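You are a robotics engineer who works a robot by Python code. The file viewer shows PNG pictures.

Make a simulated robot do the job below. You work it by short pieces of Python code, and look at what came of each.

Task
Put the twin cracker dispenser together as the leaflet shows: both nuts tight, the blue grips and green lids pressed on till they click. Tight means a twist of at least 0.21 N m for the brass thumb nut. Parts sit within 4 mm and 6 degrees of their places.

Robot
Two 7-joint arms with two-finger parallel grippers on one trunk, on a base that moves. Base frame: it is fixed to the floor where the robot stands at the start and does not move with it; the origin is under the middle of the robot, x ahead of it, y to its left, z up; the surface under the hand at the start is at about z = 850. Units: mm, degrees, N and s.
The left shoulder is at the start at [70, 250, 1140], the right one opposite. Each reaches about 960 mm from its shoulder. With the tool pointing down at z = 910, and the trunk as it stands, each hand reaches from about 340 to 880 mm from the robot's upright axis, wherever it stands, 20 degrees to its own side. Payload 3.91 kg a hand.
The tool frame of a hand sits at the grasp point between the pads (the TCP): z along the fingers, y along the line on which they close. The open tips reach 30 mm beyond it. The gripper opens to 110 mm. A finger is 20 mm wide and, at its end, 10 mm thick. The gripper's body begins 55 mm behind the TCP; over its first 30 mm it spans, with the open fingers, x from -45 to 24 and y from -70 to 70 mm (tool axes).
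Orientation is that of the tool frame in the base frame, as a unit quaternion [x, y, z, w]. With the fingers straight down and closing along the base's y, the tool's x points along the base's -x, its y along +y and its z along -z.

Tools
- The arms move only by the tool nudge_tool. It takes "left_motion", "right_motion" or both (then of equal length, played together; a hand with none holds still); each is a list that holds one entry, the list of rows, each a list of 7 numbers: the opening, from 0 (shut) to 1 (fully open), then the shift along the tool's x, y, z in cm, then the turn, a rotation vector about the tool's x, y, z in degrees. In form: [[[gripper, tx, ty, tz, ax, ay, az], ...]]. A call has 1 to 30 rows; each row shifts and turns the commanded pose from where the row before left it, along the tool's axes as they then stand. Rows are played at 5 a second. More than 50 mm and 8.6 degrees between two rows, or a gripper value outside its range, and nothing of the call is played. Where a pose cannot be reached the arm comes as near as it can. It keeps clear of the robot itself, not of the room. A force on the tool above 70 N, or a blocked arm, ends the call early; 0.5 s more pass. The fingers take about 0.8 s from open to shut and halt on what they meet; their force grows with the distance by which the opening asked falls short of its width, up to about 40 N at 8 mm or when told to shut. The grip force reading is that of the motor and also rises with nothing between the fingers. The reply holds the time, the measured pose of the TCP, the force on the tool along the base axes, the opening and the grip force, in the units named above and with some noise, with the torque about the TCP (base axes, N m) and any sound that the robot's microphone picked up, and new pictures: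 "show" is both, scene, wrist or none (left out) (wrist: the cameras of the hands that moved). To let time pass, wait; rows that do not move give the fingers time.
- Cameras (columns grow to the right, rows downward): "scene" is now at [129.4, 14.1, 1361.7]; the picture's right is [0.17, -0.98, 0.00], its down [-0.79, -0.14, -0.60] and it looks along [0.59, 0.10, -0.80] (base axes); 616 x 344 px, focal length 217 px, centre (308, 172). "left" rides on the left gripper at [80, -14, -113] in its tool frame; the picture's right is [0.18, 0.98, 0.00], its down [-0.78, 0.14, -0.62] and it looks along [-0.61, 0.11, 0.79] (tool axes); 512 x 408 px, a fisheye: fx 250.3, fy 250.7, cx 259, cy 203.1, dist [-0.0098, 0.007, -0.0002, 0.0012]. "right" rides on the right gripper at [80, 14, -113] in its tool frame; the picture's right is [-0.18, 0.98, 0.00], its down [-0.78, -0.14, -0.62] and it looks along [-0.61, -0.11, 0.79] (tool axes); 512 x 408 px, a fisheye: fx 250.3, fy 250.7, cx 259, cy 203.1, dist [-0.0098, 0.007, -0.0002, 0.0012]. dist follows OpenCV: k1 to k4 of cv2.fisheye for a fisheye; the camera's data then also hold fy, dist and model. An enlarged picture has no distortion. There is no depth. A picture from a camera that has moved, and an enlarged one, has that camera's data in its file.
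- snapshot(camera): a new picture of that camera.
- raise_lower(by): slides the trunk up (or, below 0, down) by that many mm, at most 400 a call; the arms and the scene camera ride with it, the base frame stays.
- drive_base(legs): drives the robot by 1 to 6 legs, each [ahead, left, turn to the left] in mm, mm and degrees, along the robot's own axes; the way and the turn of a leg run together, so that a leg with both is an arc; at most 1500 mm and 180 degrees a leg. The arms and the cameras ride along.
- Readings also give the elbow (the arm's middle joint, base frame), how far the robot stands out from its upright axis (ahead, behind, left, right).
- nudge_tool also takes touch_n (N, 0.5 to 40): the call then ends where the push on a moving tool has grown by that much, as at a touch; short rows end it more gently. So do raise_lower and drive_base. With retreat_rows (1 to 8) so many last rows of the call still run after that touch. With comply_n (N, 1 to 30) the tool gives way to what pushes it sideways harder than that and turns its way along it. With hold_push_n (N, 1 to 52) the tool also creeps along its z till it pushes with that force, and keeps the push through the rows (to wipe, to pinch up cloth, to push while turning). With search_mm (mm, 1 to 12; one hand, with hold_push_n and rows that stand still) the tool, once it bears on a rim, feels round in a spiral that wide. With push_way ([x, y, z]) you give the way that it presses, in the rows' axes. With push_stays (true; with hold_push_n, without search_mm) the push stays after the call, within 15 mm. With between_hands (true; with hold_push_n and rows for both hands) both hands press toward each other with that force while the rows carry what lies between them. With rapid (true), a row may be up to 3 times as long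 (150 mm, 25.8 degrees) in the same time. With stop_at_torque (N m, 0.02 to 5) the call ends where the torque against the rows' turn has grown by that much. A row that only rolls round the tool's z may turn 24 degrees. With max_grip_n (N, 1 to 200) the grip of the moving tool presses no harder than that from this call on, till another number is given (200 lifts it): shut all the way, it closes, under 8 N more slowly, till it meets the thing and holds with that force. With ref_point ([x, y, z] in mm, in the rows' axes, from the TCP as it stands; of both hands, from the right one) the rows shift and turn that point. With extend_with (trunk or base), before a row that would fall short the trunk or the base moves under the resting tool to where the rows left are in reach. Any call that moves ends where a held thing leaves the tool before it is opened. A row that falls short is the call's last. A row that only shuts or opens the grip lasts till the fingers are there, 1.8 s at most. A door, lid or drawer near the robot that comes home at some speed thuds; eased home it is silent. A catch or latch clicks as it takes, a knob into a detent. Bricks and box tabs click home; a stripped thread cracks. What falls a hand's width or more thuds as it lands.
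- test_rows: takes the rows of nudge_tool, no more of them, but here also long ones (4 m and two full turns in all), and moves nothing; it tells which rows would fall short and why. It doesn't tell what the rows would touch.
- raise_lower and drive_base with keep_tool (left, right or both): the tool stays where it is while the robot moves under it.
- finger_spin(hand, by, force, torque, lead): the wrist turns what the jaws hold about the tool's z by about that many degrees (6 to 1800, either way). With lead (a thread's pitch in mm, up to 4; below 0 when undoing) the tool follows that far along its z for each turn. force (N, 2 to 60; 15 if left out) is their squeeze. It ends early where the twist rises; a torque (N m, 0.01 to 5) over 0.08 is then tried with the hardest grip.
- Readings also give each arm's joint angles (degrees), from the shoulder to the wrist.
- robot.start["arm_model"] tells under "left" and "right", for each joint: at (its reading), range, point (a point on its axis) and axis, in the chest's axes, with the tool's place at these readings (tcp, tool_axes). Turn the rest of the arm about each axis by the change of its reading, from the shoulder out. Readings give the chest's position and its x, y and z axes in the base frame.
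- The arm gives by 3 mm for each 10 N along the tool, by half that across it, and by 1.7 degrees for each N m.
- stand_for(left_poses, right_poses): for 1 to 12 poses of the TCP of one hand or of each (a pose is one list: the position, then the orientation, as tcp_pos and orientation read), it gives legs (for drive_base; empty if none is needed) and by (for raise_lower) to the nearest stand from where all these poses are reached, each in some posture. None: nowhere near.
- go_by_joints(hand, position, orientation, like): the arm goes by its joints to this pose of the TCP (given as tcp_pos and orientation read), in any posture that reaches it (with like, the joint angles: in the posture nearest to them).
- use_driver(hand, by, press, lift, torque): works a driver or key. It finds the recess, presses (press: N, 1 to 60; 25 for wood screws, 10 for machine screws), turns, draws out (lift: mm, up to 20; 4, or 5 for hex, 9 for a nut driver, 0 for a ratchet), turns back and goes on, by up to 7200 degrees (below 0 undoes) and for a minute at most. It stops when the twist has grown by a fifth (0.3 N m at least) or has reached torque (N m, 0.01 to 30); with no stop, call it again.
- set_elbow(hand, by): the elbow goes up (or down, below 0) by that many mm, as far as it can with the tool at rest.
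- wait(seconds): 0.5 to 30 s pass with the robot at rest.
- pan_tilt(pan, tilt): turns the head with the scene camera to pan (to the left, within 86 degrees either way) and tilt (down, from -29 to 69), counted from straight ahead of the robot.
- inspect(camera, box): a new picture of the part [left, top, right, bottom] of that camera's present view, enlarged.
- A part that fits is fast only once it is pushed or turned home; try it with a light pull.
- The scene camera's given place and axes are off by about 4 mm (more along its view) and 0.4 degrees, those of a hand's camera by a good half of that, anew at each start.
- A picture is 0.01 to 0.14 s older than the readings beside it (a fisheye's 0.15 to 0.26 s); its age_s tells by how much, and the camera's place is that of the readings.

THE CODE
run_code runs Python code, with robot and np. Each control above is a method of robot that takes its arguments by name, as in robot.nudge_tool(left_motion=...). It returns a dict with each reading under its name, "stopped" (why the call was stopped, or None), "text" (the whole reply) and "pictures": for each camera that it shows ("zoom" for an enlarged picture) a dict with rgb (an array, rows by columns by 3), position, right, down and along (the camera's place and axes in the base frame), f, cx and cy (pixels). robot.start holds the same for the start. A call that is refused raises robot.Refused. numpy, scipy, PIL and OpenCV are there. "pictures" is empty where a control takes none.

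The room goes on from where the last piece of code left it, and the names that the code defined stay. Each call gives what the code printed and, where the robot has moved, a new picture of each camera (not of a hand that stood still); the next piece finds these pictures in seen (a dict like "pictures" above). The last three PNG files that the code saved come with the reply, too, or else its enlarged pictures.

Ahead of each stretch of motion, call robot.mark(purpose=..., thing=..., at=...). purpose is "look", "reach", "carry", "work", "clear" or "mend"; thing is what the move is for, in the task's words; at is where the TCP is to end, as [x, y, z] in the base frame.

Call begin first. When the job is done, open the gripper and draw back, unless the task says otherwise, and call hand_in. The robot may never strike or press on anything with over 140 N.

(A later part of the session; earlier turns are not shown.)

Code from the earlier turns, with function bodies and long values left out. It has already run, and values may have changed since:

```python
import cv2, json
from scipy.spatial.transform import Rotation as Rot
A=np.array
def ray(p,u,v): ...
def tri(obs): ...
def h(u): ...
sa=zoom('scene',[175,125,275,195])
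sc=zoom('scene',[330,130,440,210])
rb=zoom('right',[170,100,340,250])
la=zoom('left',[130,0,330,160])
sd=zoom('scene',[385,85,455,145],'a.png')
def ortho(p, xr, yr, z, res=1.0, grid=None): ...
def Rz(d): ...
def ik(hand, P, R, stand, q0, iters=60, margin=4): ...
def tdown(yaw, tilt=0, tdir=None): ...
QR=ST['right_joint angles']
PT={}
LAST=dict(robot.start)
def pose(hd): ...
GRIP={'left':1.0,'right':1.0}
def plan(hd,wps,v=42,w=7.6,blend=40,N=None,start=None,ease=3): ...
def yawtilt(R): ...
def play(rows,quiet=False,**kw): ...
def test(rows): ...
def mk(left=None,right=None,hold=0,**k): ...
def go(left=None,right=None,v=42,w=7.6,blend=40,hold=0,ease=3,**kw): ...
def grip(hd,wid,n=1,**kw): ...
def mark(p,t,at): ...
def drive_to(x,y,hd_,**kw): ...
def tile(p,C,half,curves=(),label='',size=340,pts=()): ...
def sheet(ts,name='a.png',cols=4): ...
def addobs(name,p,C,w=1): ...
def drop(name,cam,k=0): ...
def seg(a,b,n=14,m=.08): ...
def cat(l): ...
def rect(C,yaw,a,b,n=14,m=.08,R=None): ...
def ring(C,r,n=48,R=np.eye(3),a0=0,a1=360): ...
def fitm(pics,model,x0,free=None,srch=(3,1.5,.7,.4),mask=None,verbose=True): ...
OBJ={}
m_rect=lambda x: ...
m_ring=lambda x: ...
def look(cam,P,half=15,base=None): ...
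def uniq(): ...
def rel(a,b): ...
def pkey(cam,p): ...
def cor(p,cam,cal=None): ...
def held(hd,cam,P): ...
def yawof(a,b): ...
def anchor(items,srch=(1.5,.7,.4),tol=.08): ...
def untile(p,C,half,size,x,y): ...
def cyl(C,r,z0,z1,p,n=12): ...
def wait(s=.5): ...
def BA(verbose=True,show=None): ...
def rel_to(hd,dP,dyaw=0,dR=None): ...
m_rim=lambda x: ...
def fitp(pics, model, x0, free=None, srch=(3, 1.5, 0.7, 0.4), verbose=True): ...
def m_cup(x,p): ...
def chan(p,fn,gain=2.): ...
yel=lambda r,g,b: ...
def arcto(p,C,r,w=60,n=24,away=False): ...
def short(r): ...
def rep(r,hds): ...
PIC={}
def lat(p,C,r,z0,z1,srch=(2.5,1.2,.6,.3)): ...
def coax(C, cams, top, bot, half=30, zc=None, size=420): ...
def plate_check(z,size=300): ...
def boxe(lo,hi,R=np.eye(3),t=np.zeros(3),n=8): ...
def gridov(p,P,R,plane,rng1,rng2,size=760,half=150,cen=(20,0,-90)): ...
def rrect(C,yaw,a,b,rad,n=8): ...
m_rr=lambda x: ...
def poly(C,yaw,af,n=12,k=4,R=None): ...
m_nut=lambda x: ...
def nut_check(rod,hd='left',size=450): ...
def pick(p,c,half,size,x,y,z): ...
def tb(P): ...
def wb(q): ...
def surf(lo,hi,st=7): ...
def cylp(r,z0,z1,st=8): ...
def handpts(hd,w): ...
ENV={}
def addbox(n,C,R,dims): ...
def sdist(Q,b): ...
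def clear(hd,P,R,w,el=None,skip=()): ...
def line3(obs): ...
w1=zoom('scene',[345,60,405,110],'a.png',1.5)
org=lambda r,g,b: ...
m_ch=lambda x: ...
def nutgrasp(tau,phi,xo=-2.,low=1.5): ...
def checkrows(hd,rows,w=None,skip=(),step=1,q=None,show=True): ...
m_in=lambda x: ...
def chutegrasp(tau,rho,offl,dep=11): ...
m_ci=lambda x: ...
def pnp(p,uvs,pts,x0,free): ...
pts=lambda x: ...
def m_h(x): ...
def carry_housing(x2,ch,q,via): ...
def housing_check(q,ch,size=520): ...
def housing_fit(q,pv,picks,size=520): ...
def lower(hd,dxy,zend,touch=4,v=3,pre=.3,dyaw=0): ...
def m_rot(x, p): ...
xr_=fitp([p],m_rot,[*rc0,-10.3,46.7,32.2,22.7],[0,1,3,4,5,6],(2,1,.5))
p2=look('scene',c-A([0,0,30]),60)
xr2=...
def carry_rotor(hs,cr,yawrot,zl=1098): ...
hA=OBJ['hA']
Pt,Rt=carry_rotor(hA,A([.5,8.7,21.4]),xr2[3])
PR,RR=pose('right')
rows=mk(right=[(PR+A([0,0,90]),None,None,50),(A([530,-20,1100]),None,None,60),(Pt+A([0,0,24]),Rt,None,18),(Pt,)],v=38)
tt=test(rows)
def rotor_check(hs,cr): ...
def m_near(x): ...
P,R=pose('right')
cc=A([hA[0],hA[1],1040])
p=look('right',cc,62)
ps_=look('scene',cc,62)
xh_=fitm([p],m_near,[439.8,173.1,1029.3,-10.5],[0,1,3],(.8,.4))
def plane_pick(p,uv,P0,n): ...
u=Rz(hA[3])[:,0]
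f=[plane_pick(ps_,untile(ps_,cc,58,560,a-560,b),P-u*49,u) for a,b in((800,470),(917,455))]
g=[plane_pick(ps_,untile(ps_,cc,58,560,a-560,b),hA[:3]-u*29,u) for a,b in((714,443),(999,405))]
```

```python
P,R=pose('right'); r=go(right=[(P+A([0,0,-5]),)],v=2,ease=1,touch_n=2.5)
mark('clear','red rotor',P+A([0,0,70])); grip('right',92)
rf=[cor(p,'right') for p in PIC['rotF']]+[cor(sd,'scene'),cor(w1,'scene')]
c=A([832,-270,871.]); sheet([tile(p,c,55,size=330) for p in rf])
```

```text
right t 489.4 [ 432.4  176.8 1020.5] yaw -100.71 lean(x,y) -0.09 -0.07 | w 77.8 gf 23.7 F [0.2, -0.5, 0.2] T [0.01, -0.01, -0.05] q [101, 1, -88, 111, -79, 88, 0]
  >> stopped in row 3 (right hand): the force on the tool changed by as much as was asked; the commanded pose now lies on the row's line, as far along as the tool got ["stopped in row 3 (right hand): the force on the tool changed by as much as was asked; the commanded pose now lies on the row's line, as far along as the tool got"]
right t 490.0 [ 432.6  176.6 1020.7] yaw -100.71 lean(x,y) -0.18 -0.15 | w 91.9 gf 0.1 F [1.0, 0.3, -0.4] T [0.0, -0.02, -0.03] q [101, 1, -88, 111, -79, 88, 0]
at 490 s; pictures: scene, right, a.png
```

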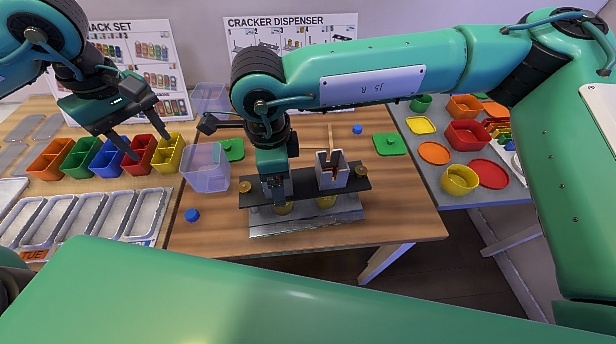

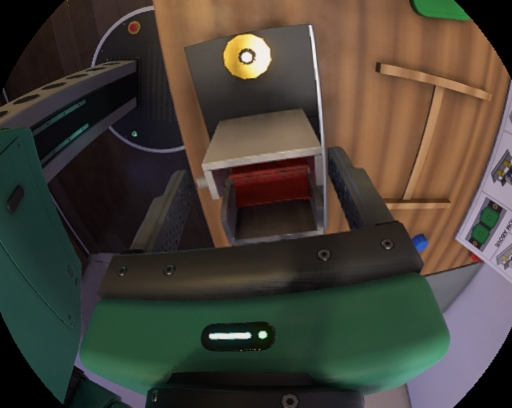

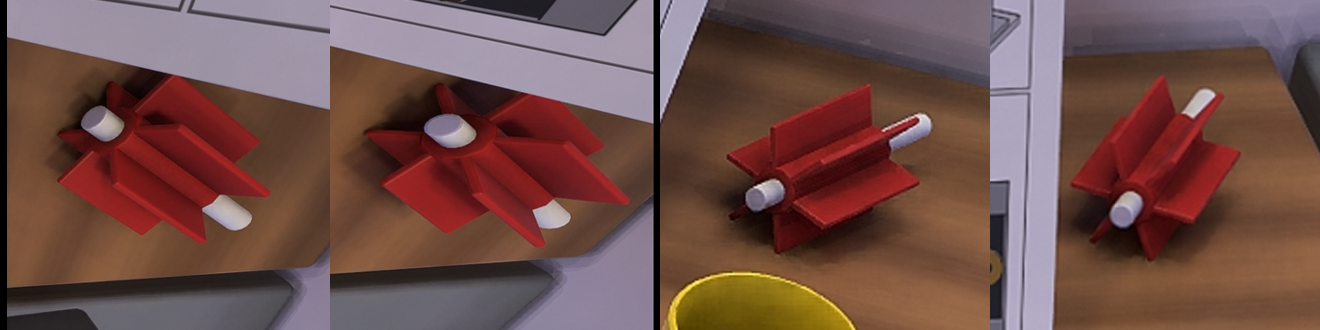

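```python
S,e=tri([(p,*untile(p,c,55,330,*a)) for p,a in zip(rf,[(97,122),(113,130),(96,198),(132,214)])]); print(S,e)
L_,e=tri([(p,*untile(p,c,55,330,*a)) for p,a in zip(rf,[(238,217),(225,216),(265,123),(215,96)])]); print(L_,e,np.linalg.norm(S-L_))
ur=(S-L_); ur[2]=0; ur/=np.linalg.norm(ur); hr_=np.degrees(np.arctan2(ur[1],ur[0])); midF=(S+L_)/2; midF[2]=870.7; print(midF,tb(midF),hr_)
for k in('chuteF',): ENV.pop(k,None)
addbox('disp',[431,119.5,940],Rz(-10),[126,290,180])
def rotgrasp(lam):
    # tool +y toward the short end, as with the first rotor; camera on the right, wrist leaning that way
    R0=tdown(hr_-90); xh=R0[:,0]; hdg=np.degrees(np.arctan2(-xh[1],-xh[0])); R=tdown(hr_-90,lam,hdg); return midF-R[:,2]*21.4,R
print(yawtilt(rotgrasp(0)[1]),rotgrasp(0)[1][:,0])
for st in[(61.6,255.9,0,1140),(75,215,-3,1140),(85,190,-8,1140)]:
    print(st,tb([st[0],st[1],0]))
    for lam in(10,16,22):
        P,R=rotgrasp(lam)
        for j7 in(-170,150):
            q,e,el=ik('right',P,R,st,[85,20,-85,30,-95,85,j7],200,margin=2); c_=[]
            if e<1:
                for up in(0,40,80,130,180): c_+=clear('right',P-R[:,2]*up,R,92,el,skip=[('finger','table')])[:1]
            print('  ',lam,e,q.round(),sorted(c_)[:2])
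```

```text
[ 808.97 -245.21  872.3 ] [0.39 0.72 0.49 0.22]
[ 861.82 -305.39  870.3 ] [2.35 0.61 1.23 1.27] 80.11777188094163
[ 835.39 -275.3   870.7 ] [595.37  60.84 870.7 ] 131.2920682328798
yaw 41.29 lean(x,y) 0.00 0.00 [-0.75 -0.66  0.  ]
(61.6, 255.9, 0, 1140) [-288.99  375.21    0.  ]
   10 363.6 [ 150.   60. -145.   86.  -84.   40. -170.] []
   10 0.2 [ 82.  41. -80.  35. -90.  81. 132.] [(22.1, 'body', 'leaf'), (25.4, 'body', 'leaf')]
   16 110.3 [ 112.   48. -145.   77.  -94.   32. -170.] []
   16 0.3 [ 80.  45. -78.  40. -87.  77. 132.] [(24.3, 'finger', 'foot'), (35.3, 'body', 'leaf')]
   22 510.5 [ 148.   65. -136.   99.  -94.   28. -170.] []
   22 0.0 [ 77.  47. -75.  43. -84.  73. 131.] [(24.5, 'finger', 'foot'), (41.0, 'finger', 'leaf')]
(75, 215, -3, 1140) [-265.53  339.13    0.  ]
   10 357.1 [ 129.   64. -133.   83.  -92.   54. -170.] []
   10 0.1 [ 81.  39. -81.  44. -91.  80. 140.] [(22.1, 'body', 'leaf'), (25.4, 'body', 'leaf')]
   16 189.2 [ 119.   50. -142.   82.  -88.   38. -170.] []
   16 0.2 [ 79.  42. -79.  48. -88.  76. 139.] [(24.3, 'finger', 'foot'), (35.3, 'body', 'leaf')]
   22 415.2 [ 133.   66. -125.   92.  -97.   37. -170.] []
   22 0.0 [ 77.  45. -76.  51. -86.  72. 138.] [(24.5, 'finger', 'foot'), (41.0, 'finger', 'leaf')]
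(85, 190, -8, 1140) [-249.44  317.54    0.  ]
   10 345.1 [ 114.   63. -111.   79. -102.   65. -170.] []
   10 0.0 [ 82.  31. -82.  43. -92.  80. 142.] [(22.1, 'body', 'leaf'), (25.4, 'body', 'leaf')]
   16 352.5 [ 116.   64. -109.   81. -103.   56. -170.] []
   16 0.1 [ 80.  35. -79.  48. -89.  76. 142.] [(24.3, 'finger', 'foot'), (35.3, 'body', 'leaf')]
   22 302.5 [ 141.   49. -145.   85.  -81.   25. -170.] []
   22 0.1 [ 78.  38. -77.  51. -87.  71. 141.] [(24.5, 'finger', 'foot'), (41.0, 'finger', 'leaf')]
at 490 s; pictures: none, as the robot has not moved
```

```python
P,R=pose('right'); r=go(right=[(P+A([0,0,55]),None,None,15),(P+A([60,-110,85]),tdown(-135))],v=36); wait()
cc=A([hA[0],hA[1],1000]); p=look('scene',cc,55); xa=fitp([p],lambda x,p:cat([ring(x[:3]-Rz(x[3])[:,0]*48.2,3.3,16,np.stack([Rz(x[3])[:,1],A([0,0,1.]),Rz(x[3])[:,0]],1))]),[*hA[:2],999,hA[3]],[0,1],(3,1.5,.6))
sheet([tile(p,cc,55,[ring(xa[:3]-u*48.2,3.3,16,np.stack([Rz(hA[3])[:,1],A([0,0,1.]),u],1))[0]],size=400)])
mark('reach','red rotor',[535,290,1105]); r=drive_to(63,252,-3)
Pg,Rg=rotgrasp(12)
def yawpath(y0,y1,k): return [y0+(y1-y0)*(i+1)/k for i in range(k)]
P,R=pose('right'); y0=float(yawtilt(R).split()[1]); print(y0)
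Pl=Pg-Rg[:,2]*60
rows=mk(right=[(A([620,60,1110]),tdown(-180)),(A([720,-190,1100]),tdown(-260)),(Pg-Rg[:,2]*200+A([0,-15,0]),Rg,90/110),(Pl,)],w=8.3,blend=60)
o=checkrows('right',rows['right']); t=test(rows); print(t)
```

```text
right t 492.9 [ 492.1   66.9 1105.6] yaw -135.44 lean(x,y) 0.23 0.34 | w 91.9 gf 0.0 F [-1.2, -0.1, 0.3] T [-0.05, 0.04, 0.02] q [107, 13, -86, 102, -72, 94, 16]
fit [442.49 176.43 999.   -10.66] med err 0.18
base [62.8, 251.8, -2.9] [65.7, 251.9, 1141.4]
left t 495.3 [ 445.3  605.1 1076. ] yaw 62.10 lean(x,y) 0.28 -0.24 | w 55.6 gf 0.0 F [0.2, -0.1, -0.5] T [0.0, -0.01, 0.0] q [95, 83, -71, 134, -73, 106, -61]
right t 495.3 [ 532.2  278.  1105.2] yaw -108.39 lean(x,y) -0.02 0.41 | w 91.9 gf 0.1 F [0.2, 0.3, 1.4] T [0.03, 0.0, -0.02] q [107, 13, -86, 102, -72, 94, 16]
-108.39
min clearance [(31.1, 30, ('body', 'leaf'), 0.1), (34.9, 29, ('body', 'leaf'), 0.0), (43.0, 28, ('finger', 'leaf'), 0.0), (46.4, 2, ('finger', 'disp'), 0.0)] ik 0.2
every row is in reach
at 495 s; pictures: scene, right, left, a.png
```

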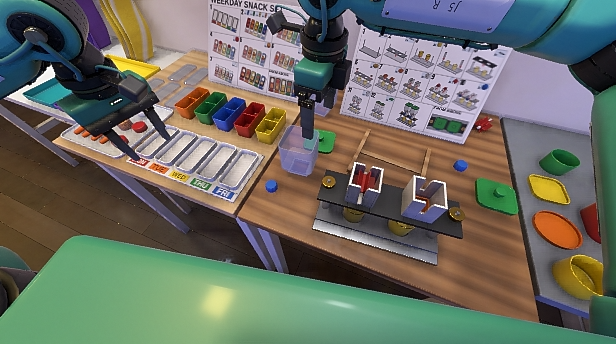

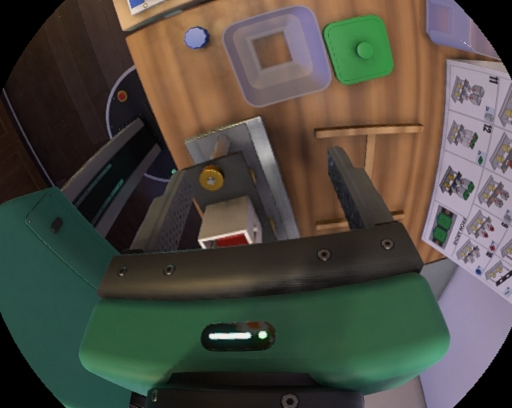

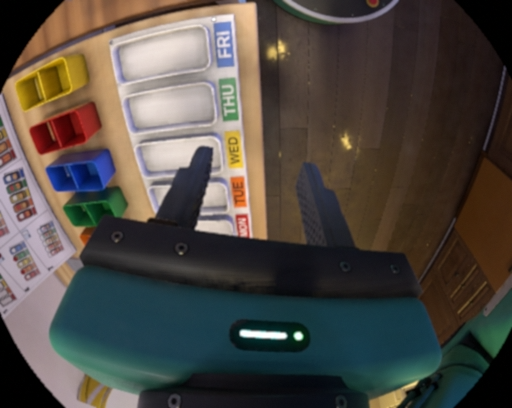

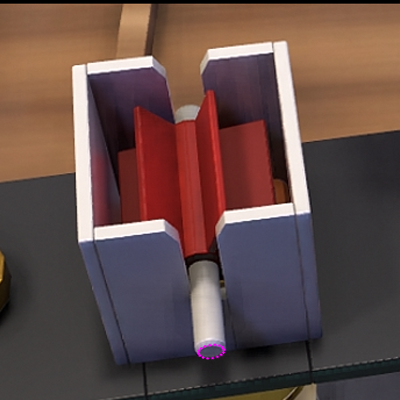

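```python
wait(); PIC['hopN'].append(look('right',[581,329,930],85)); PIC['lidL'].append(look('right',[700,280,865],65)); PIC['gripL'].append(look('right',[500,396,865],30))
anchor([('right','rodL'),('scene','rodL'),('scene','rodR')],srch=(3,1.5,.6,.3)); BA(False)
ps=[look('scene',A([*OBJ['hB'][:2],1000]),60)]; p0=cor(p2,'scene'); xb=fitm(ps+[p0],m_h,OBJ['hB'],[0,1,2,3],(1.5,.8,.4)); OBJ['hB']=xb
mark('reach','red rotor',Pl); r=play(rows); wait()
cF_=midF+ur*8.57; p=look('right',cF_,58); xf_=fitp([p],m_rot,[*cF_,hr_,*xr_[4:]],[0,1,3],(3,2,1,.5)); print(xf_[:3]-cF_); print(clear('right',*pose('right'),90,A(LAST['right_elbow']))[:3])
sheet([tile(p,cF_,62,[m_rot(xf_,p)[0]],size=450)])
```

```text
right rodL [-0.73 -0.66] r 2.99 e 0.02 
scene rodL [-0.52 -0.27] r 2.96 e 0.01 
scene rodR [-1.16 -0.03] r 2.95 e 0.01 
fit [ 421.99   62.81 1029.79  -10.66   58.07   57.8     3.69    3.9 ] med err 0.05
right t 503.4 [ 824.1 -285.8  950.2] yaw 41.11 lean(x,y) 8.98 8.00 | w 90.8 gf 0.2 F [1.2, -0.3, -0.7] T [-0.03, 0.0, 0.0] q [93, 40, -100, 39, -73, 78, 133]
fit [ 828.55 -267.26  870.7   131.51   48.26   31.13   22.47] med err 0.09
[-1.19  1.6   0.  ]
[(30.9, 'body', 'leaf'), (35.2, 'finger', 'leaf'), (47.9, 'body', 'wall')]
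at 504 s; pictures: scene, right, a.png
```

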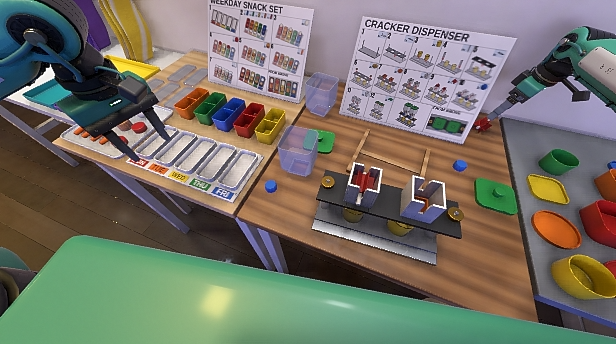

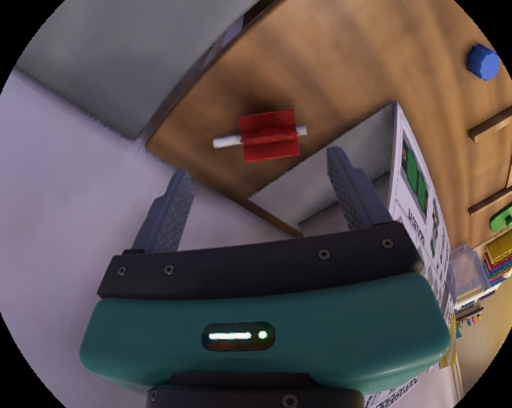

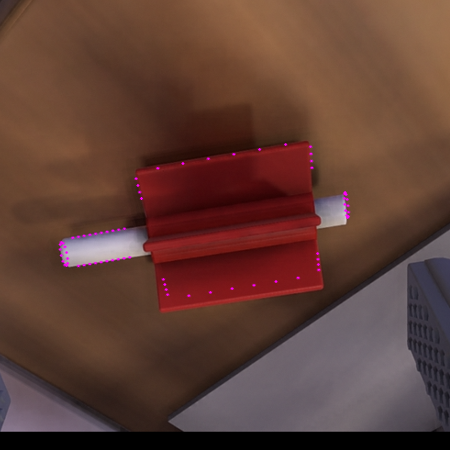

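```python
hr_=xf_[3]; ur=Rz(hr_)[:,0]; midF=xf_[:3]-ur*8.57; Pg,Rg=rotgrasp(12); mark('reach','red rotor',Pg)
r=go(right=[(Pg-Rg[:,2]*30,Rg,89/110),(Pg,)],v=14,ease=2,blend=5); r=grip('right',0,max_grip_n=25); PR,RR=pose('right')
p=look('right',cF_,58); xf2=fitp([p],m_rot,xf_,[0,1,3],(3,2,1,.5)); cr=RR.T@(xf2[:3]-PR); print('in tool',cr); sheet([tile(p,cF_,62,[m_rot(xf2,p)[0]],size=400)])
# stand for pressing the grips on
hA,hB=OBJ['hA'],OBJ['hB']; uD=Rz(-10.6)[:,0]; lD=Rz(-10.6)[:,1]
def press_R(roll,dip=0):
    # fingers along uD (dipping down by dip); roll 0: camera on top, 90: camera on the robot's left
    R0=np.stack([A([0,0,1.]),-lD,uD],1); return Rot.from_rotvec(lD*np.radians(dip)).as_matrix()@R0@Rz(-roll)
for D in(520,560,600):
  for cz in(1140,1260):
    st=(431-D*.983,119.5+D*.184,-10.6,cz); s_=''
    for hd,hs in(('right',hB),('left',hA)):
        P=A([hs[0],hs[1],999])-uD*(48+20+30)
        q,e,el=ik(hd,P,press_R(0),st,[70,50,-70,120,-10,90,0],200,margin=2); s_+='%s %s %s %s | '%(hd,e,q.round(),el.round())
    q,e,el=ik('right',A([641,-144,886]),tdown(-20),st,QR,200); print(D,cz,s_,'pick',e)
```

```text
right t 505.4 [ 831.5 -276.9  891.3] yaw 41.66 lean(x,y) 8.84 7.64 | w 88.8 gf 0.1 F [0.1, 0.4, -0.9] T [-0.03, -0.02, -0.02] q [88, 38, -100, 36, -73, 74, 131]
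right t 506.5 [ 831.5 -276.8  891.7] yaw 41.68 lean(x,y) 8.69 7.71 | w 78.1 gf 22.0 F [1.0, -0.2, -0.6] T [-0.02, 0.03, 0.01] q [88, 38, -100, 36, -73, 74, 131]
fit [ 829.2  -265.97  870.7   130.05   48.26   31.13   22.47] med err 0.08
in tool [-1.13  9.63 21.67]
520 1140 right 13.3 [ 125.  -17. -141.  142. -142.  113.  170.] [ 278.   28. 1345.] | left 13.6 [ 125.  -18. -141.  142. -142.  113.  170.] [ 321.  260. 1346.] |  pick 0.3
520 1260 right 23.5 [ -37.  -21.  -21.  129. -162.    3.  -47.] [-234.  143.  952.] | left 23.8 [ -37.  -21.  -21.  129. -162.    3.  -47.] [-199.  340.  953.] |  pick 0.0
560 1140 right 62.9 [ -24.  -21.  -19.  137. -162.   20.  -44.] [-200.  136.  793.] | left 63.3 [ -24.  -21.  -20.  137. -162.   20.  -44.] [-165.  334.  794.] |  pick 0.3
560 1260 right 29.6 [ -29.  -21.  -18.  125. -162.    6.  -45.] [-232.  142.  927.] | left 30.0 [ -30.  -21.  -18.  125. -162.    6.  -45.] [-196.  340.  928.] |  pick 0.1
600 1140 right 65.3 [ -16.  -21.  -15.  133. -162.   24.  -41.] [-188.  133.  777.] | left 65.8 [ -16.  -21.  -15.  133. -162.   23.  -41.] [-153.  333.  778.] |  pick 13.5
600 1260 right 33.8 [ -22.  -21.  -15.  121. -162.    8.  -43.] [-228.  140.  908.] | left 34.2 [ -22.  -21.  -15.  121. -162.    8.  -43.] [-192.  341.  909.] |  pick 27.6
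at 507 s; pictures: scene, right, a.png
```

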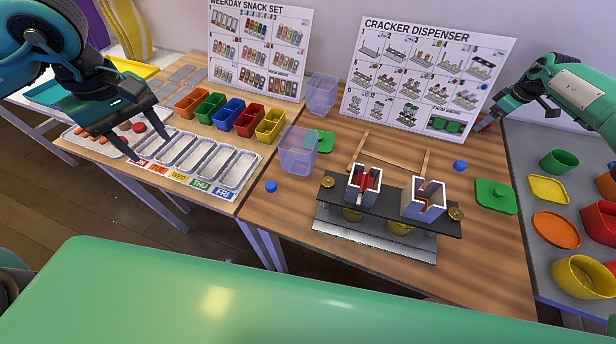

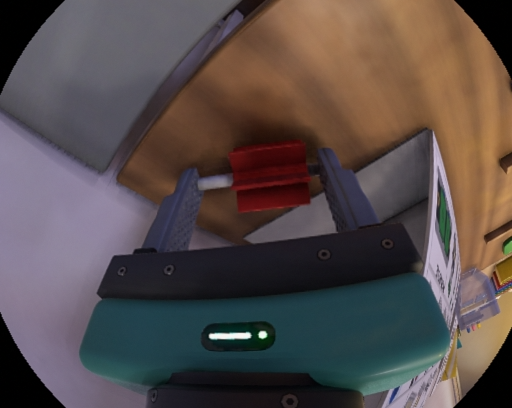

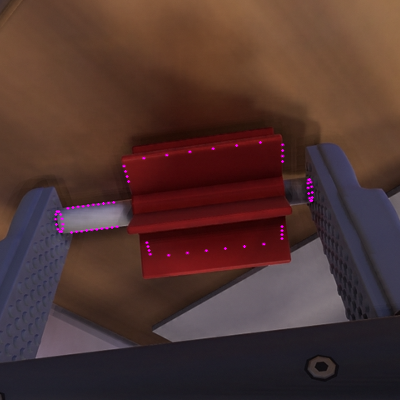

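```python
def pitchR(yaw,ang): return Rot.from_rotvec(-lD*np.radians(ang)).as_matrix()@tdown(yaw)
def cont(hd,poses,st,q):
    worst=0
    for P,R in poses:
        q,e,el=ik(hd,P,R,st,q,60,margin=2); worst=max(worst,e)
    return q,worst,el
for D in(540,570):
  for cz in(1140,1240):
    st=(431-D*.983,119.5+D*.184,-10.6,cz); print(D,cz,'pick',ik('right',A([641,-144,886]),tdown(-100),st,[88,25,-90,60,-92,87,-40],200)[1])
    for hd,hs in(('right',hB),('left',hA)):
      for yaw,j7 in((-10.6,-100),(-100.6 if hd=='right' else 79.4,-10),(169.4,80)):
        P=A([hs[0],hs[1],999])-uD*(48+12+28)
        q,e,el=cont(hd,[(P+uD*(90-a)*.8,pitchR(yaw,a)) for a in range(0,91,10)],st,[88,30,-88,100,-92,90,j7]); print('   ',hd,yaw,e,q.round(),el.round())
```

```text
540 1140 pick 0.0
    right -10.6 0.2 [ 124.  -17. -145.  139. -146.  113.   -9.] [ 262.   26. 1341.]
    right -100.6 0.2 [ 124.  -17. -145.  139. -146.  113.   81.] [ 262.   26. 1341.]
    right 169.4 0.8 [ 124.  -16. -144.  139. -146.  113.  170.] [ 264.   20. 1339.]
    left -10.6 0.1 [ 124.  -17. -145.  139. -145.  113.   -9.] [ 306.  266. 1341.]
    left 79.4 0.1 [ 124.  -17. -145.  139. -145.  113.   81.] [ 306.  266. 1341.]
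    left 169.4 1.2 [ 124.  -16. -144.  139. -146.  113.  170.] [ 311.  272. 1340.]
540 1240 pick 0.0
    right -10.6 34.6 [ 106.   -8. -145.  131. -158.  113.  -21.] [ 311.  -42. 1335.]
    right -100.6 34.6 [ 106.   -8. -145.  131. -158.  113.   69.] [ 311.  -42. 1335.]
    right 169.4 34.6 [ 106.   -8. -145.  131. -158.  113.  159.] [ 311.  -43. 1335.]
    left -10.6 34.5 [ 107.  -10. -145.  131. -156.  113.  -20.] [ 373.  305. 1339.]
    left 79.4 34.5 [ 107.  -10. -145.  131. -156.  113.   70.] [ 373.  305. 1339.]
    left 169.4 34.5 [ 107.  -10. -145.  131. -156.  113.  160.] [ 373.  305. 1339.]
570 1140 pick 0.0
    right -10.6 0 [ 119.   -7. -143.  136. -156.  113.  -21.] [ 249.  -38. 1322.]
    right -100.6 0 [ 119.   -7. -143.  136. -156.  113.   69.] [ 249.  -38. 1322.]
    right 169.4 0 [ 119.   -7. -143.  136. -156.  113.  159.] [ 249.  -38. 1322.]
    left -10.6 0 [ 120.   -8. -143.  136. -155.  113.  -20.] [ 316.  328. 1323.]
    left 79.4 0 [ 120.   -8. -143.  136. -155.  113.   70.] [ 316.  328. 1323.]
    left 169.4 0 [ 120.   -8. -143.  136. -155.  113.  160.] [ 316.  328. 1323.]
570 1240 pick 2.7
    right -10.6 24.4 [ 104.   -5. -145.  128. -162.  113.  -25.] [ 283.  -59. 1323.]
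    right -100.6 24.4 [ 104.   -5. -145.  128. -162.  113.   65.] [ 283.  -59. 1323.]
    right 169.4 24.4 [ 104.   -5. -145.  128. -162.  113.  155.] [ 283.  -59. 1323.]
    left -10.6 24.2 [ 104.   -5. -145.  128. -162.  113.  -25.] [ 357.  339. 1323.]
    left 79.4 24.2 [ 104.   -5. -145.  128. -162.  113.   65.] [ 357.  339. 1323.]
    left 169.4 24.2 [ 104.   -5. -145.  128. -162.  113.  155.] [ 357.  339. 1323.]
at 507 s; pictures: none, as the robot has not moved
```

```python
for D in(480,520,560):
  for cz in(1140,):
    st=(431-D*.983,119.5+D*.184,-10.6,cz); print(D,cz,'pick',ik('right',A([641,-150,882]),tdown(-100,30,80),st,[88,25,-90,60,-92,87,-40],200)[:2],'pickL',ik('left',A([500,405,882]),tdown(80,30,-100),st,[88,60,-85,120,-92,70,-20],200)[:2])
    for pit in(45,52,60,68):
        hs=hB; R=pitchR(-10.6,pit); P=A([hs[0],hs[1],999])-uD*(48+18)-R[:,2]*22
        q,e,el=cont('right',[(P,pitchR(-10.6,a)) for a in np.linspace(0,pit,8)],st,[88,30,-88,100,-92,90,-100]); print('   ',pit,e,q.round(),el.round())
```

```text
480 1140 pick (array([ 75.6 ,  35.55, -77.61,  62.64, -74.34,  76.06, -68.45]), 0.3) pickL (array([ 75.38,  71.02, -87.73, 113.33, -74.56,  62.  , -54.35]), 0.1)
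    45 11.1 [ 100.   20.  -96.  142. -122.  105.  -61.] [ 327. -238. 1209.]
    52 20.6 [ 102.   16. -100.  142. -128.  109.  -56.] [ 338. -212. 1218.]
    60 27.9 [ 107.   10. -109.  142. -132.  111.  -47.] [ 346. -169. 1252.]
    68 30.4 [ 118.   -2. -122.  142. -131.  108.  -30.] [ 337.  -86. 1319.]
520 1140 pick (array([ 77.12,  28.55, -77.04,  48.59, -73.95,  78.92, -75.  ]), 0.0) pickL (array([ 76.08,  66.47, -87.17, 106.23, -73.04,  63.78, -56.72]), 0.2)
    45 0.1 [  99.   25.  -96.  140. -128.  101.  -68.] [ 273. -259. 1197.]
    52 0.1 [  99.   23. -100.  142. -136.  104.  -64.] [ 280. -248. 1197.]
    60 6.5 [  99.   20. -105.  142. -144.  109.  -61.] [ 292. -228. 1195.]
    68 10.3 [ 102.   15. -114.  142. -151.  113.  -53.] [ 303. -195. 1219.]
560 1140 pick (array([ 79.56,  18.22, -76.41,  27.31, -73.71,  82.71, -85.18]), 0.1) pickL (array([ 76.75,  61.84, -86.71,  98.69, -71.61,  65.65, -59.43]), 0.3)
    45 0 [  98.   27.  -96.  134. -130.   97.  -74.] [ 226. -266. 1188.]
    52 0 [  98.   26.  -99.  137. -138.  100.  -71.] [ 231. -258. 1187.]
    60 0 [  97.   24. -104.  138. -148.  103.  -67.] [ 238. -248. 1185.]
    68 0 [  97.   22. -109.  139. -158.  108.  -64.] [ 247. -235. 1182.]
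at 507 s; pictures: none, as the robot has not moved
```

```python
PR,RR=pose('right'); Rg=RR.copy(); mark('carry','red rotor',[hB[0],hB[1],1073])
r=go(right=[(PR-RR[:,2]*130,None,None,40),(PR-RR[:,2]*190+A([-25,0,0]),tdown(60,8,60))],v=36)
r=drive_to(-124,223.5,-10.6)
crB=A([-.6,8.8,21.5]); Rt=tdown(hB[3]-90); Pt=A([hB[0],hB[1],1052])+uD*.8-Rt@crB
rows=mk(right=[(A([560,-260,1100]),tdown(130)),(A([490,-80,1100]),tdown(205)),(Pt+A([0,0,24]),Rt,None,18),(Pt,)],w=8.3,v=38,blend=60); tt=test(rows); print(tt); assert 'every row' in tt
r=play(rows); wait()
def rotor_check(hs,cr,init=0):
    anchor([('scene','rodL'),('scene','rodR')],srch=(3,1.5,.6,.3)); BA(False)
    P,R=pose('right'); c=P+R@cr; cc=A([hs[0],hs[1],1040]); p=look('right',cc,62); ps_=look('scene',cc,62)
    m_ax=lambda x,p:(lambda a:(np.vstack([a[0][:10],a[0][24:34],a[0][48:]]),np.vstack([a[1][:10],a[1][24:34],a[1][48:]])))(m_rot(x,p))
    xr=fitp([p],m_ax,[*c,hs[3],*xr_[4:]],[0,1,3],(2,1,.5))
    xh_=fitm([p],m_near,np.r_[hs[:3]+lD*init,hs[3]],[0,1,3],(1.5,.8,.4))
    d=Rz(hs[3]).T@(xr[:3]-xh_[:3]); print('rotor - housing (along, across, up)',d,'yaw',xr[3]-xh_[3],'readings',Rz(hs[3]).T@(c-hs[:3]))
    sheet([tile(p,cc,58,[m_ax(xr,p)[0],m_near(xh_)[0]],size=480),tile(ps_,cc,58,[m_h(hs)[0],boxe([-10,-49,0],[10,-39,30],R,P,4)],size=480)]); return d
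d=rotor_check(hB,crB,-1.5)
```

```text
right t 508.6 [ 775.6 -301.7 1077.1] yaw 60.00 lean(x,y) 4.20 6.92 | w 78.1 gf 21.9 F [-0.2, -1.5, -0.2] T [-0.02, 0.0, 0.02] q [105, 45, -102, 46, -75, 93, 118]
base [-123.5, 225.2, -10.4] [-119.1, 222.8, 1145.9]
left t 510.8 [ 302.6  522.8 1074. ] yaw 54.62 lean(x,y) 0.16 -0.31 | w 55.6 gf 0.0 F [0.5, 0.8, 0.0] T [0.0, 0.02, 0.0] q [93, 84, -69, 134, -73, 106, -62]
right t 510.8 [ 511.6 -418.9 1076.8] yaw 52.35 lean(x,y) 4.96 6.27 | w 78.1 gf 22.1 F [0.2, -0.2, -0.4] T [0.0, 0.02, -0.02] q [105, 45, -102, 45, -75, 93, 118]
every row is in reach
right t 517.5 [ 413.5   63.7 1073.5] yaw -101.03 lean(x,y) 0.00 0.00 | w 78.1 gf 22.0 F [0.0, -0.5, 0.0] T [-0.02, 0.01, -0.01] q [104, 26, -89, 98, -77, 95, -16]
scene rodL [ 0.22 -0.34] r 2.96 e 0.01 
scene rodR [-0.39 -0.43] r 2.95 e 0.01 
fit [ 422.34   61.33 1051.8   -13.17   48.26   31.13   22.47] med err 0.08
fit [ 421.56   62.22 1029.79  -10.55] med err 0.04
rotor - housing (along, across, up) [ 0.93 -0.73 22.01] yaw -2.6129015786046637 readings [ 0.4  -1.43 22.01]
at 518 s; pictures: scene, right, left, a.png
```

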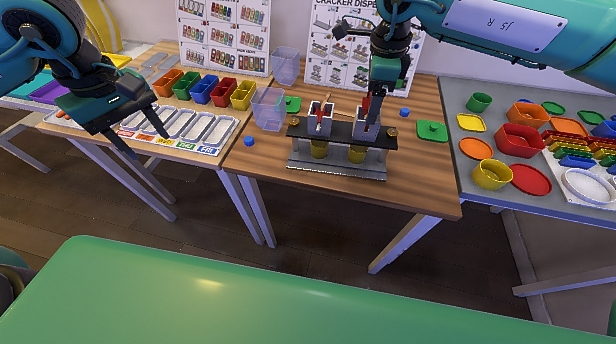

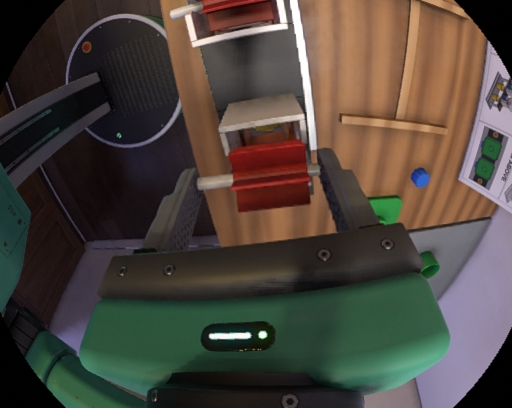

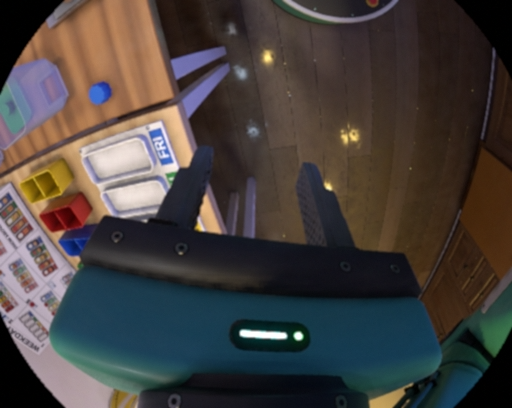

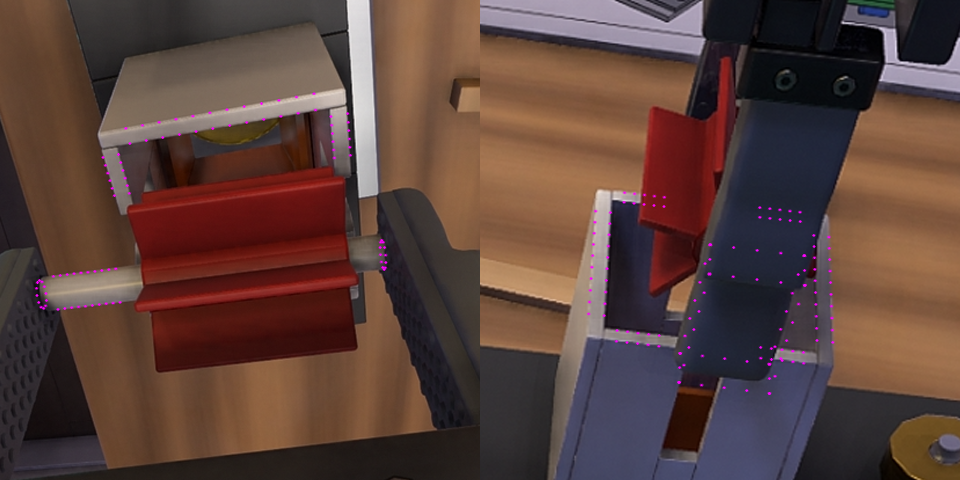

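```python
P,R=pose('right'); mark('carry','red rotor',[P[0],P[1],1020]); r=lower('right',lD[:2]*.7-uD[:2]*.2,1015,touch=3,v=4,dyaw=2.1)
```

```text
right t 522.0 [ 413.    65.5 1019.7] yaw -98.60 lean(x,y) 0.24 -0.10 | w 78.1 gf 21.3 F [0.2, -0.2, 0.0] T [0.0, 0.0, 0.02] q [100, 26, -92, 100, -81, 91, -18]
  >> stopped in row 17 (right hand): the force on the tool changed by as much as was asked; the commanded pose now lies on the row's line, as far along as the tool got ["stopped in row 17 (right hand): the force on the tool changed by as much as was asked; the commanded pose now lies on the row's line, as far along as the tool got"]
at 522 s; pictures: scene, right
```

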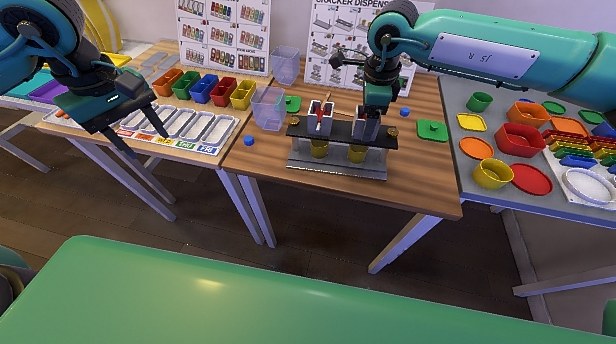

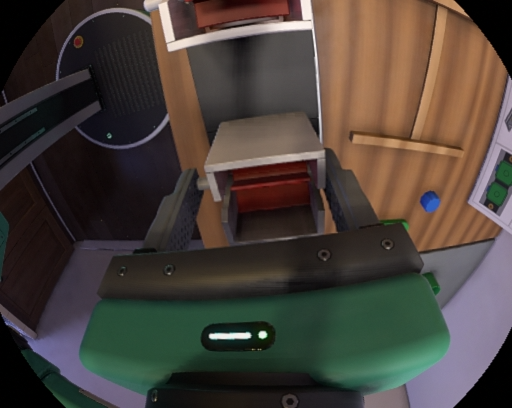

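```python
mark('clear','red rotor',pose('right')[0]+A([0,0,70])); grip('right',92,quiet=True)
GR=[cor(p,p['cam']) for p in PIC['gripR']]+[cor(rb,'right')]; GL=[cor(p,p['cam']) for p in PIC['gripL']]+[cor(la,'left'),cor(sa,'scene')]
ims=[]
for ps,c in((GR,[641,-144.5]),(GL,[500,396])):
    for p in ps[:4]:
        ims.append(cv2.resize(ortho(p,(c[0]-24,c[0]+24),(c[1]-24,c[1]+24),870,.16),(300,300)))
sheet(ims); print(PT['gripR'],PT['gripL'])
```

```text
[ 642.42 -145.54  868.79] [500.03 396.87 869.35]
at 523 s; pictures: scene, right, a.png
```

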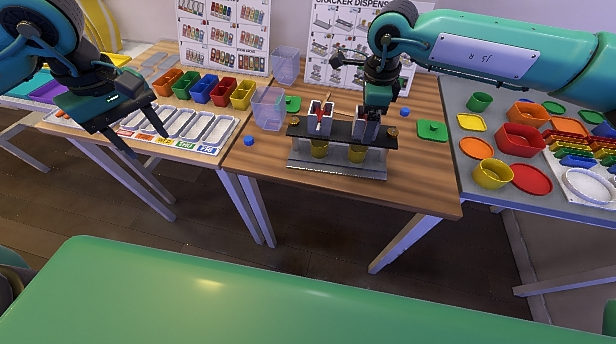

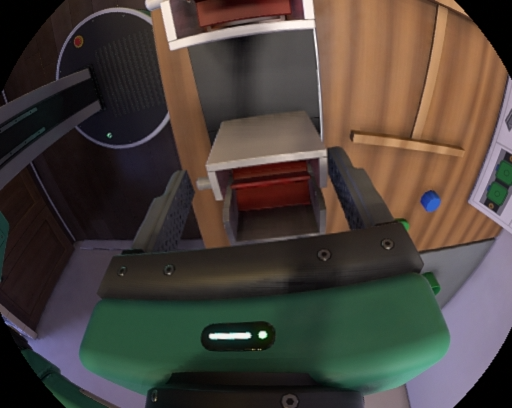

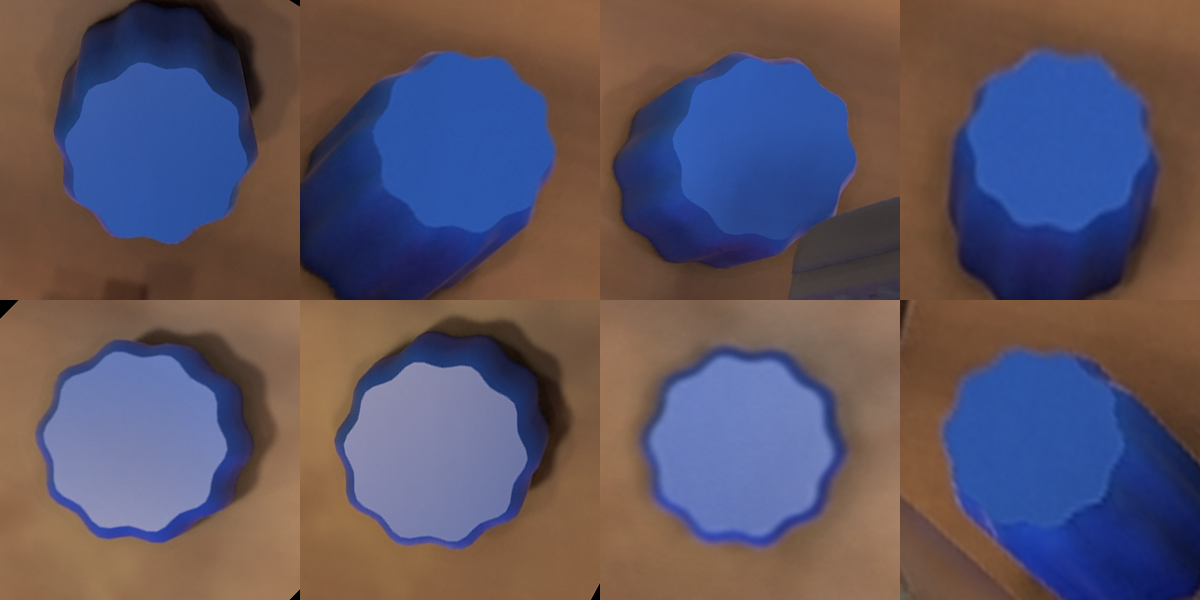

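```python
def lobed(C,R,ph,r0=14.15,a=.55,n=60):
    t=np.linspace(0,2*np.pi,n,endpoint=False); f=lambda t:(r0+a*np.cos(10*(t-np.radians(ph))))[:,None]*np.stack([np.cos(t),np.sin(t),0*t],1)
    P=f(t); T_=f(t+1e-3)-P; T_/=np.linalg.norm(T_,axis=1)[:,None]; return A(C)+P@R.T,T_@R.T
m_g=lambda x:lobed(x[:3],np.eye(3),x[3],x[4])
gR=fitm(GR[:4],m_g,[641.8,-145.5,869.5,86,14.1],None,(1.5,.8,.5)); gL=fitm(GL[:4],m_g,[501,397.5,869.5,86,14.1],None,(1.5,.8,.5))
LR=[cor(p,p['cam']) for p in PIC['lidR']]+[cor(rb,'right'),cor(sc,'scene')]
X,e=tri([(LR[-1],h(845),h(320)),(LR[-2],h(261),h(373))]); print('lid knob',X,e)
addbox('lidR',[548,-208,860],Rz(-12),[96,96,18]); addbox('lidRk',[548,-208,875],Rz(0),[26,26,36]); addbox('lidL',[700,281,860],Rz(-5),[96,96,18])
ENV.pop('disp'); addbox('disp',[431,119.5,917],Rz(-10.4),[84,290,134]); addbox('dbase',[431,119.5,857],Rz(-10),[126,290,12]); addbox('hA',[*hA[:2],999],Rz(-10.6),[58,58,61]); addbox('hB',[*hB[:2],999],Rz(-10.6),[58,58,61])
PIT=52.
def gripgrasp(g,yaw,low=2.):
    tau=90-PIT; t=np.radians(tau); R0=tdown(yaw); hdg=np.degrees(np.arctan2(R0[1,0],R0[0,0])); R=tdown(yaw,tau,hdg)
    M=A([g[0],g[1],861.3]); xo=-2.5; zo=30-((861.3-852.3-low)-(10+xo)*np.sin(t))/np.cos(t)+1.2
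    return M-R@A([xo,0,zo]),R,A([xo,0,zo])
st=(*LAST['robot x, y, heading'],1142)
for hd,g,yaws,q0 in(('right',gR,(gR[3]-180,gR[3]-216),[80,18,-76,27,-74,83,-60]),('left',gL,(gL[3],gL[3]+36),[77,62,-87,99,-72,66,-59])):
    for yaw in yaws:
        P,R,o=gripgrasp(g,yaw); q,e,el=ik(hd,P,R,st,q0,200); print(hd,round(yaw),o,e,q.round(),clear(hd,P,R,46,el)[:4])
```

```text
fit [ 641.36 -145.55  871.66   83.14   14.08] med err 0.07
fit [500.65 397.47 871.64  85.46  14.08] med err 0.10
lid knob [ 548.45 -212.9   878.3 ] [0.14 0.14]
right -97 [-2.5   0.   28.18] 2.2 [  81.   11.  -71.    6.  -70.   89. -101.] [(3.2, 'finger', 'table'), (11.1, 'finger', 'lidR'), (20.5, 'body', 'lidRk'), (36.7, 'body', 'lidR')]
right -133 [-2.5   0.   28.18] 0.0 [ 74.  34. -75.  58. -79.  58. -43.] [(3.2, 'finger', 'table'), (12.9, 'body', 'lidRk'), (25.7, 'finger', 'lidR'), (36.6, 'body', 'lidR')]
left 85 [-2.5   0.   28.18] 0.0 [ 73.  64. -85.  98. -65.  60. -62.] [(3.2, 'finger', 'table'), (12.2, 'finger', 'hopN'), (40.3, 'body', 'hopN'), (53.4, 'cam', 'hopN')]
left 121 [-2.5   0.   28.18] 0.0 [ 76.  70. -91. 113. -96.  42.  -6.] [(3.2, 'finger', 'table'), (26.0, 'finger', 'hopN'), (53.6, 'body', 'table'), (64.3, 'body', 'hopN')]
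at 523 s; pictures: none, as the robot has not moved
```

```python
def gripgrasp(g,yaw):
    tau=90-PIT; R0=tdown(yaw); hdg=np.degrees(np.arctan2(R0[1,0],R0[0,0])); R=tdown(yaw,tau,hdg); o=A([-2.5,0,26.]); M=A([g[0],g[1],862.]); return M-R@o,R,o
Pg,Rg,og=gripgrasp(gR,gR[3]-216); P,R=pose('right'); Pl=Pg-Rg[:,2]*45
def backpose(hs,gap,up=0):
    R=tdown(hs[3],5,hs[3]+180); u=Rz(hs[3])[:,0]; return A([hs[0],hs[1],999+up])+u*(29+gap)-R@A([10,0,19.]),R
Pb,Rb=backpose(hB,14,25); print(Pb,yawtilt(Rb))
rows=mk(right=[(P+A([0,0,58]),None,None,15),(A([540,-90,1060]),tdown(-120,15,55),60/110,60),(Pg-Rg[:,2]*110,Rg,46/110),(Pl,)],v=38)
rl_=plan('left',[(A([500,300,1100]),tdown(15),0.0),(Pb+A([25,25,50]),Rb,0.0,40),(Pb,)],v=38); n=len(rows['right']); print(n,len(rl_))
rows['left']=rl_; k=len(rl_)-n
if k>0: rows['right']+=[[rows['right'][-1][0],0,0,0,0,0,0]]*k
else: rows['left']=[[GRIP['left'],0,0,0,0,0,0]]*(-k)+rl_
checkrows('left',rows['left']); checkrows('right',rows['right']); t=test(rows); print(t); assert 'every row' in t
mark('reach','blue grip',Pl); r=play(rows); wait()
p=look('right',gR[:3],32); g2=fitm([p],m_g,gR,[0,1,3],(2.5,1.2,.6)); print(g2-gR); ts=[tile(p,gR[:3],30,[m_g(g2)[0]],size=300)]; sheet(ts)
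```

```text
[ 475.67   52.71 1042.06] yaw -10.66 lean(x,y) -4.91 0.92
15 18
min clearance [(13.0, 17, ('finger', 'hB'), 0.1), (16.4, 16, ('finger', 'hB'), 0.0), (24.9, 15, ('finger', 'hB'), 0.0), (39.6, 11, ('finger', 'hA'), 0.0)] ik 0.1
min clearance [(7.5, 0, ('finger', 'hB'), 0.2), (7.6, 1, ('finger', 'hB'), 0.0), (13.4, 3, ('finger', 'hB'), 0.0), (14.5, 4, ('finger', 'hB'), 0.0)] ik 0.2
every row is in reach
right t 527.5 [ 612.9 -176.1  917.8] yaw -132.84 lean(x,y) 24.58 26.85 | w 46.1 gf 0.0 F [-0.3, 0.3, 0.4] T [0.02, 0.0, 0.0] q [80, 40, -81, 65, -75, 58, -40]
left t 527.5 [ 476.4   53.3 1043.2] yaw -10.69 lean(x,y) -4.96 1.15 | w 0.0 gf 14.7 F [-0.4, 0.1, -0.1] T [0.0, 0.0, 0.04] q [98, 6, -86, 72, -80, 99, -113]
fit [ 639.09 -146.45  871.66   83.35   14.08] med err 0.10
[-2.26 -0.9   0.    0.21  0.  ]
at 528 s; pictures: scene, right, left, a.png
```

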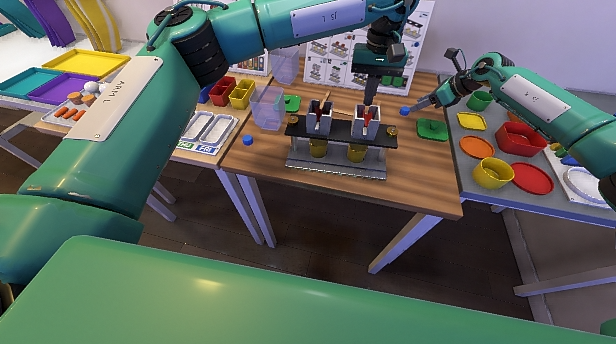

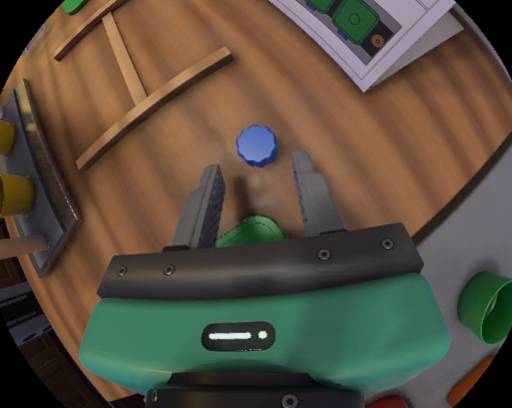

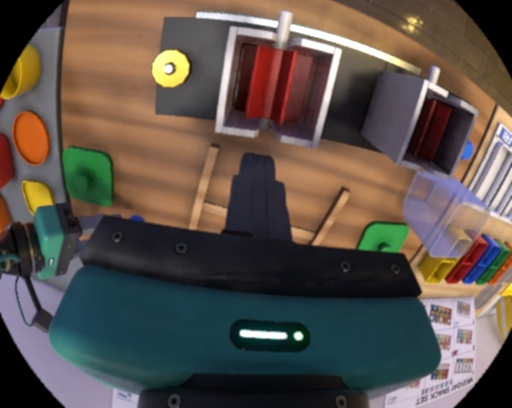

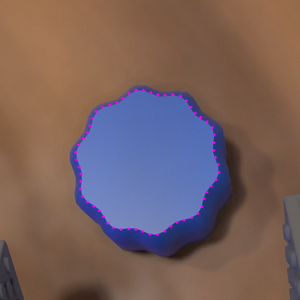

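```python
Pg,Rg,og=gripgrasp(g2,g2[3]-216); mark('reach','blue grip',Pg)
r=go(right=[(Pg,Rg,44/110)],v=5,ease=1,touch_n=3); r=grip('right',0,max_grip_n=200); PR,RR=pose('right')
p=look('right',g2[:3],32); g3=fitm([p],m_g,g2,[0,1,3],(2.5,1.2,.6)); gt=RR.T@(g3[:3]-PR); gR_T=RR.T; print('top in tool',gt); ts=[tile(p,g2[:3],30,[m_g(g3)[0]],size=400)]
anchor([('left','rodR'),('scene','rodR'),('scene','rodL')],srch=(3,1.5,.6,.3)); BA(False)
def m_axle(x,p):
    # x: centre of the paddles, heading; the long stub's sides and end
    R=Rz(x[3]); u=R[:,0]; C=x[:3]; v=C-u*38-p['position']; s=np.cross(u,v); s/=np.linalg.norm(s); B=np.stack([R[:,1],R[:,2],u],1)
    return cat([seg(C-u*46+k*s*3.9,C-u*33+k*s*3.9,10) for k in(1,-1)]+[ring(C-u*48.2,3.3,12,B)])
cc=A([hB[0],hB[1],1010]); pl=look('left',cc,62); ps_=look('scene',cc,55)
hB=fitm([pl,ps_],m_h,hB,[0,1,2,3],(1.5,.8,.4)); OBJ['hB']=hB
xa=fitp([pl,ps_],m_axle,[*hB[:2],998.5,hB[3]],[0,1,2],(3,1.5,.7,.4)); print(Rz(hB[3]).T@(xa[:3]-hB[:3]))
ts+=[tile(p,cc,60,[m_h(hB)[0],m_axle(xa,p)[0]],size=400) for p in(pl,ps_)]; sheet(ts)
```

```text
right t 530.7 [ 630.  -157.4  883.7] yaw -132.82 lean(x,y) 25.07 27.08 | w 44.0 gf 0.1 F [0.1, 0.7, -0.3] T [0.0, 0.05, -0.04] q [77, 36, -81, 61, -75, 55, -42]
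right t 531.5 [ 630.4 -157.6  884.1] yaw -132.76 lean(x,y) 25.08 26.99 | w 30.9 gf 39.9 F [0.2, -0.4, -0.8] T [0.03, -0.02, 0.02] q [77, 36, -81, 61, -76, 55, -42]
fit [ 640.82 -146.6   871.66   83.28   14.08] med err 0.08
top in tool [ 4.15  0.13 19.16]
left rodR [-0.17 -1.03] r 3.03 e 0.01 
scene rodR [-0.34 -0.38] r 2.95 e 0.01 
scene rodL [ 0.22 -0.28] r 2.94 e 0.01 
fit [ 421.61   64.44 1030.55  -10.14   58.07   57.8     3.69    3.9 ] med err 0.09
fit [ 422.3    64.44 1001.93  -10.14] med err 0.03
[  0.68   0.13 -28.62]
at 532 s; pictures: scene, right, a.png
```

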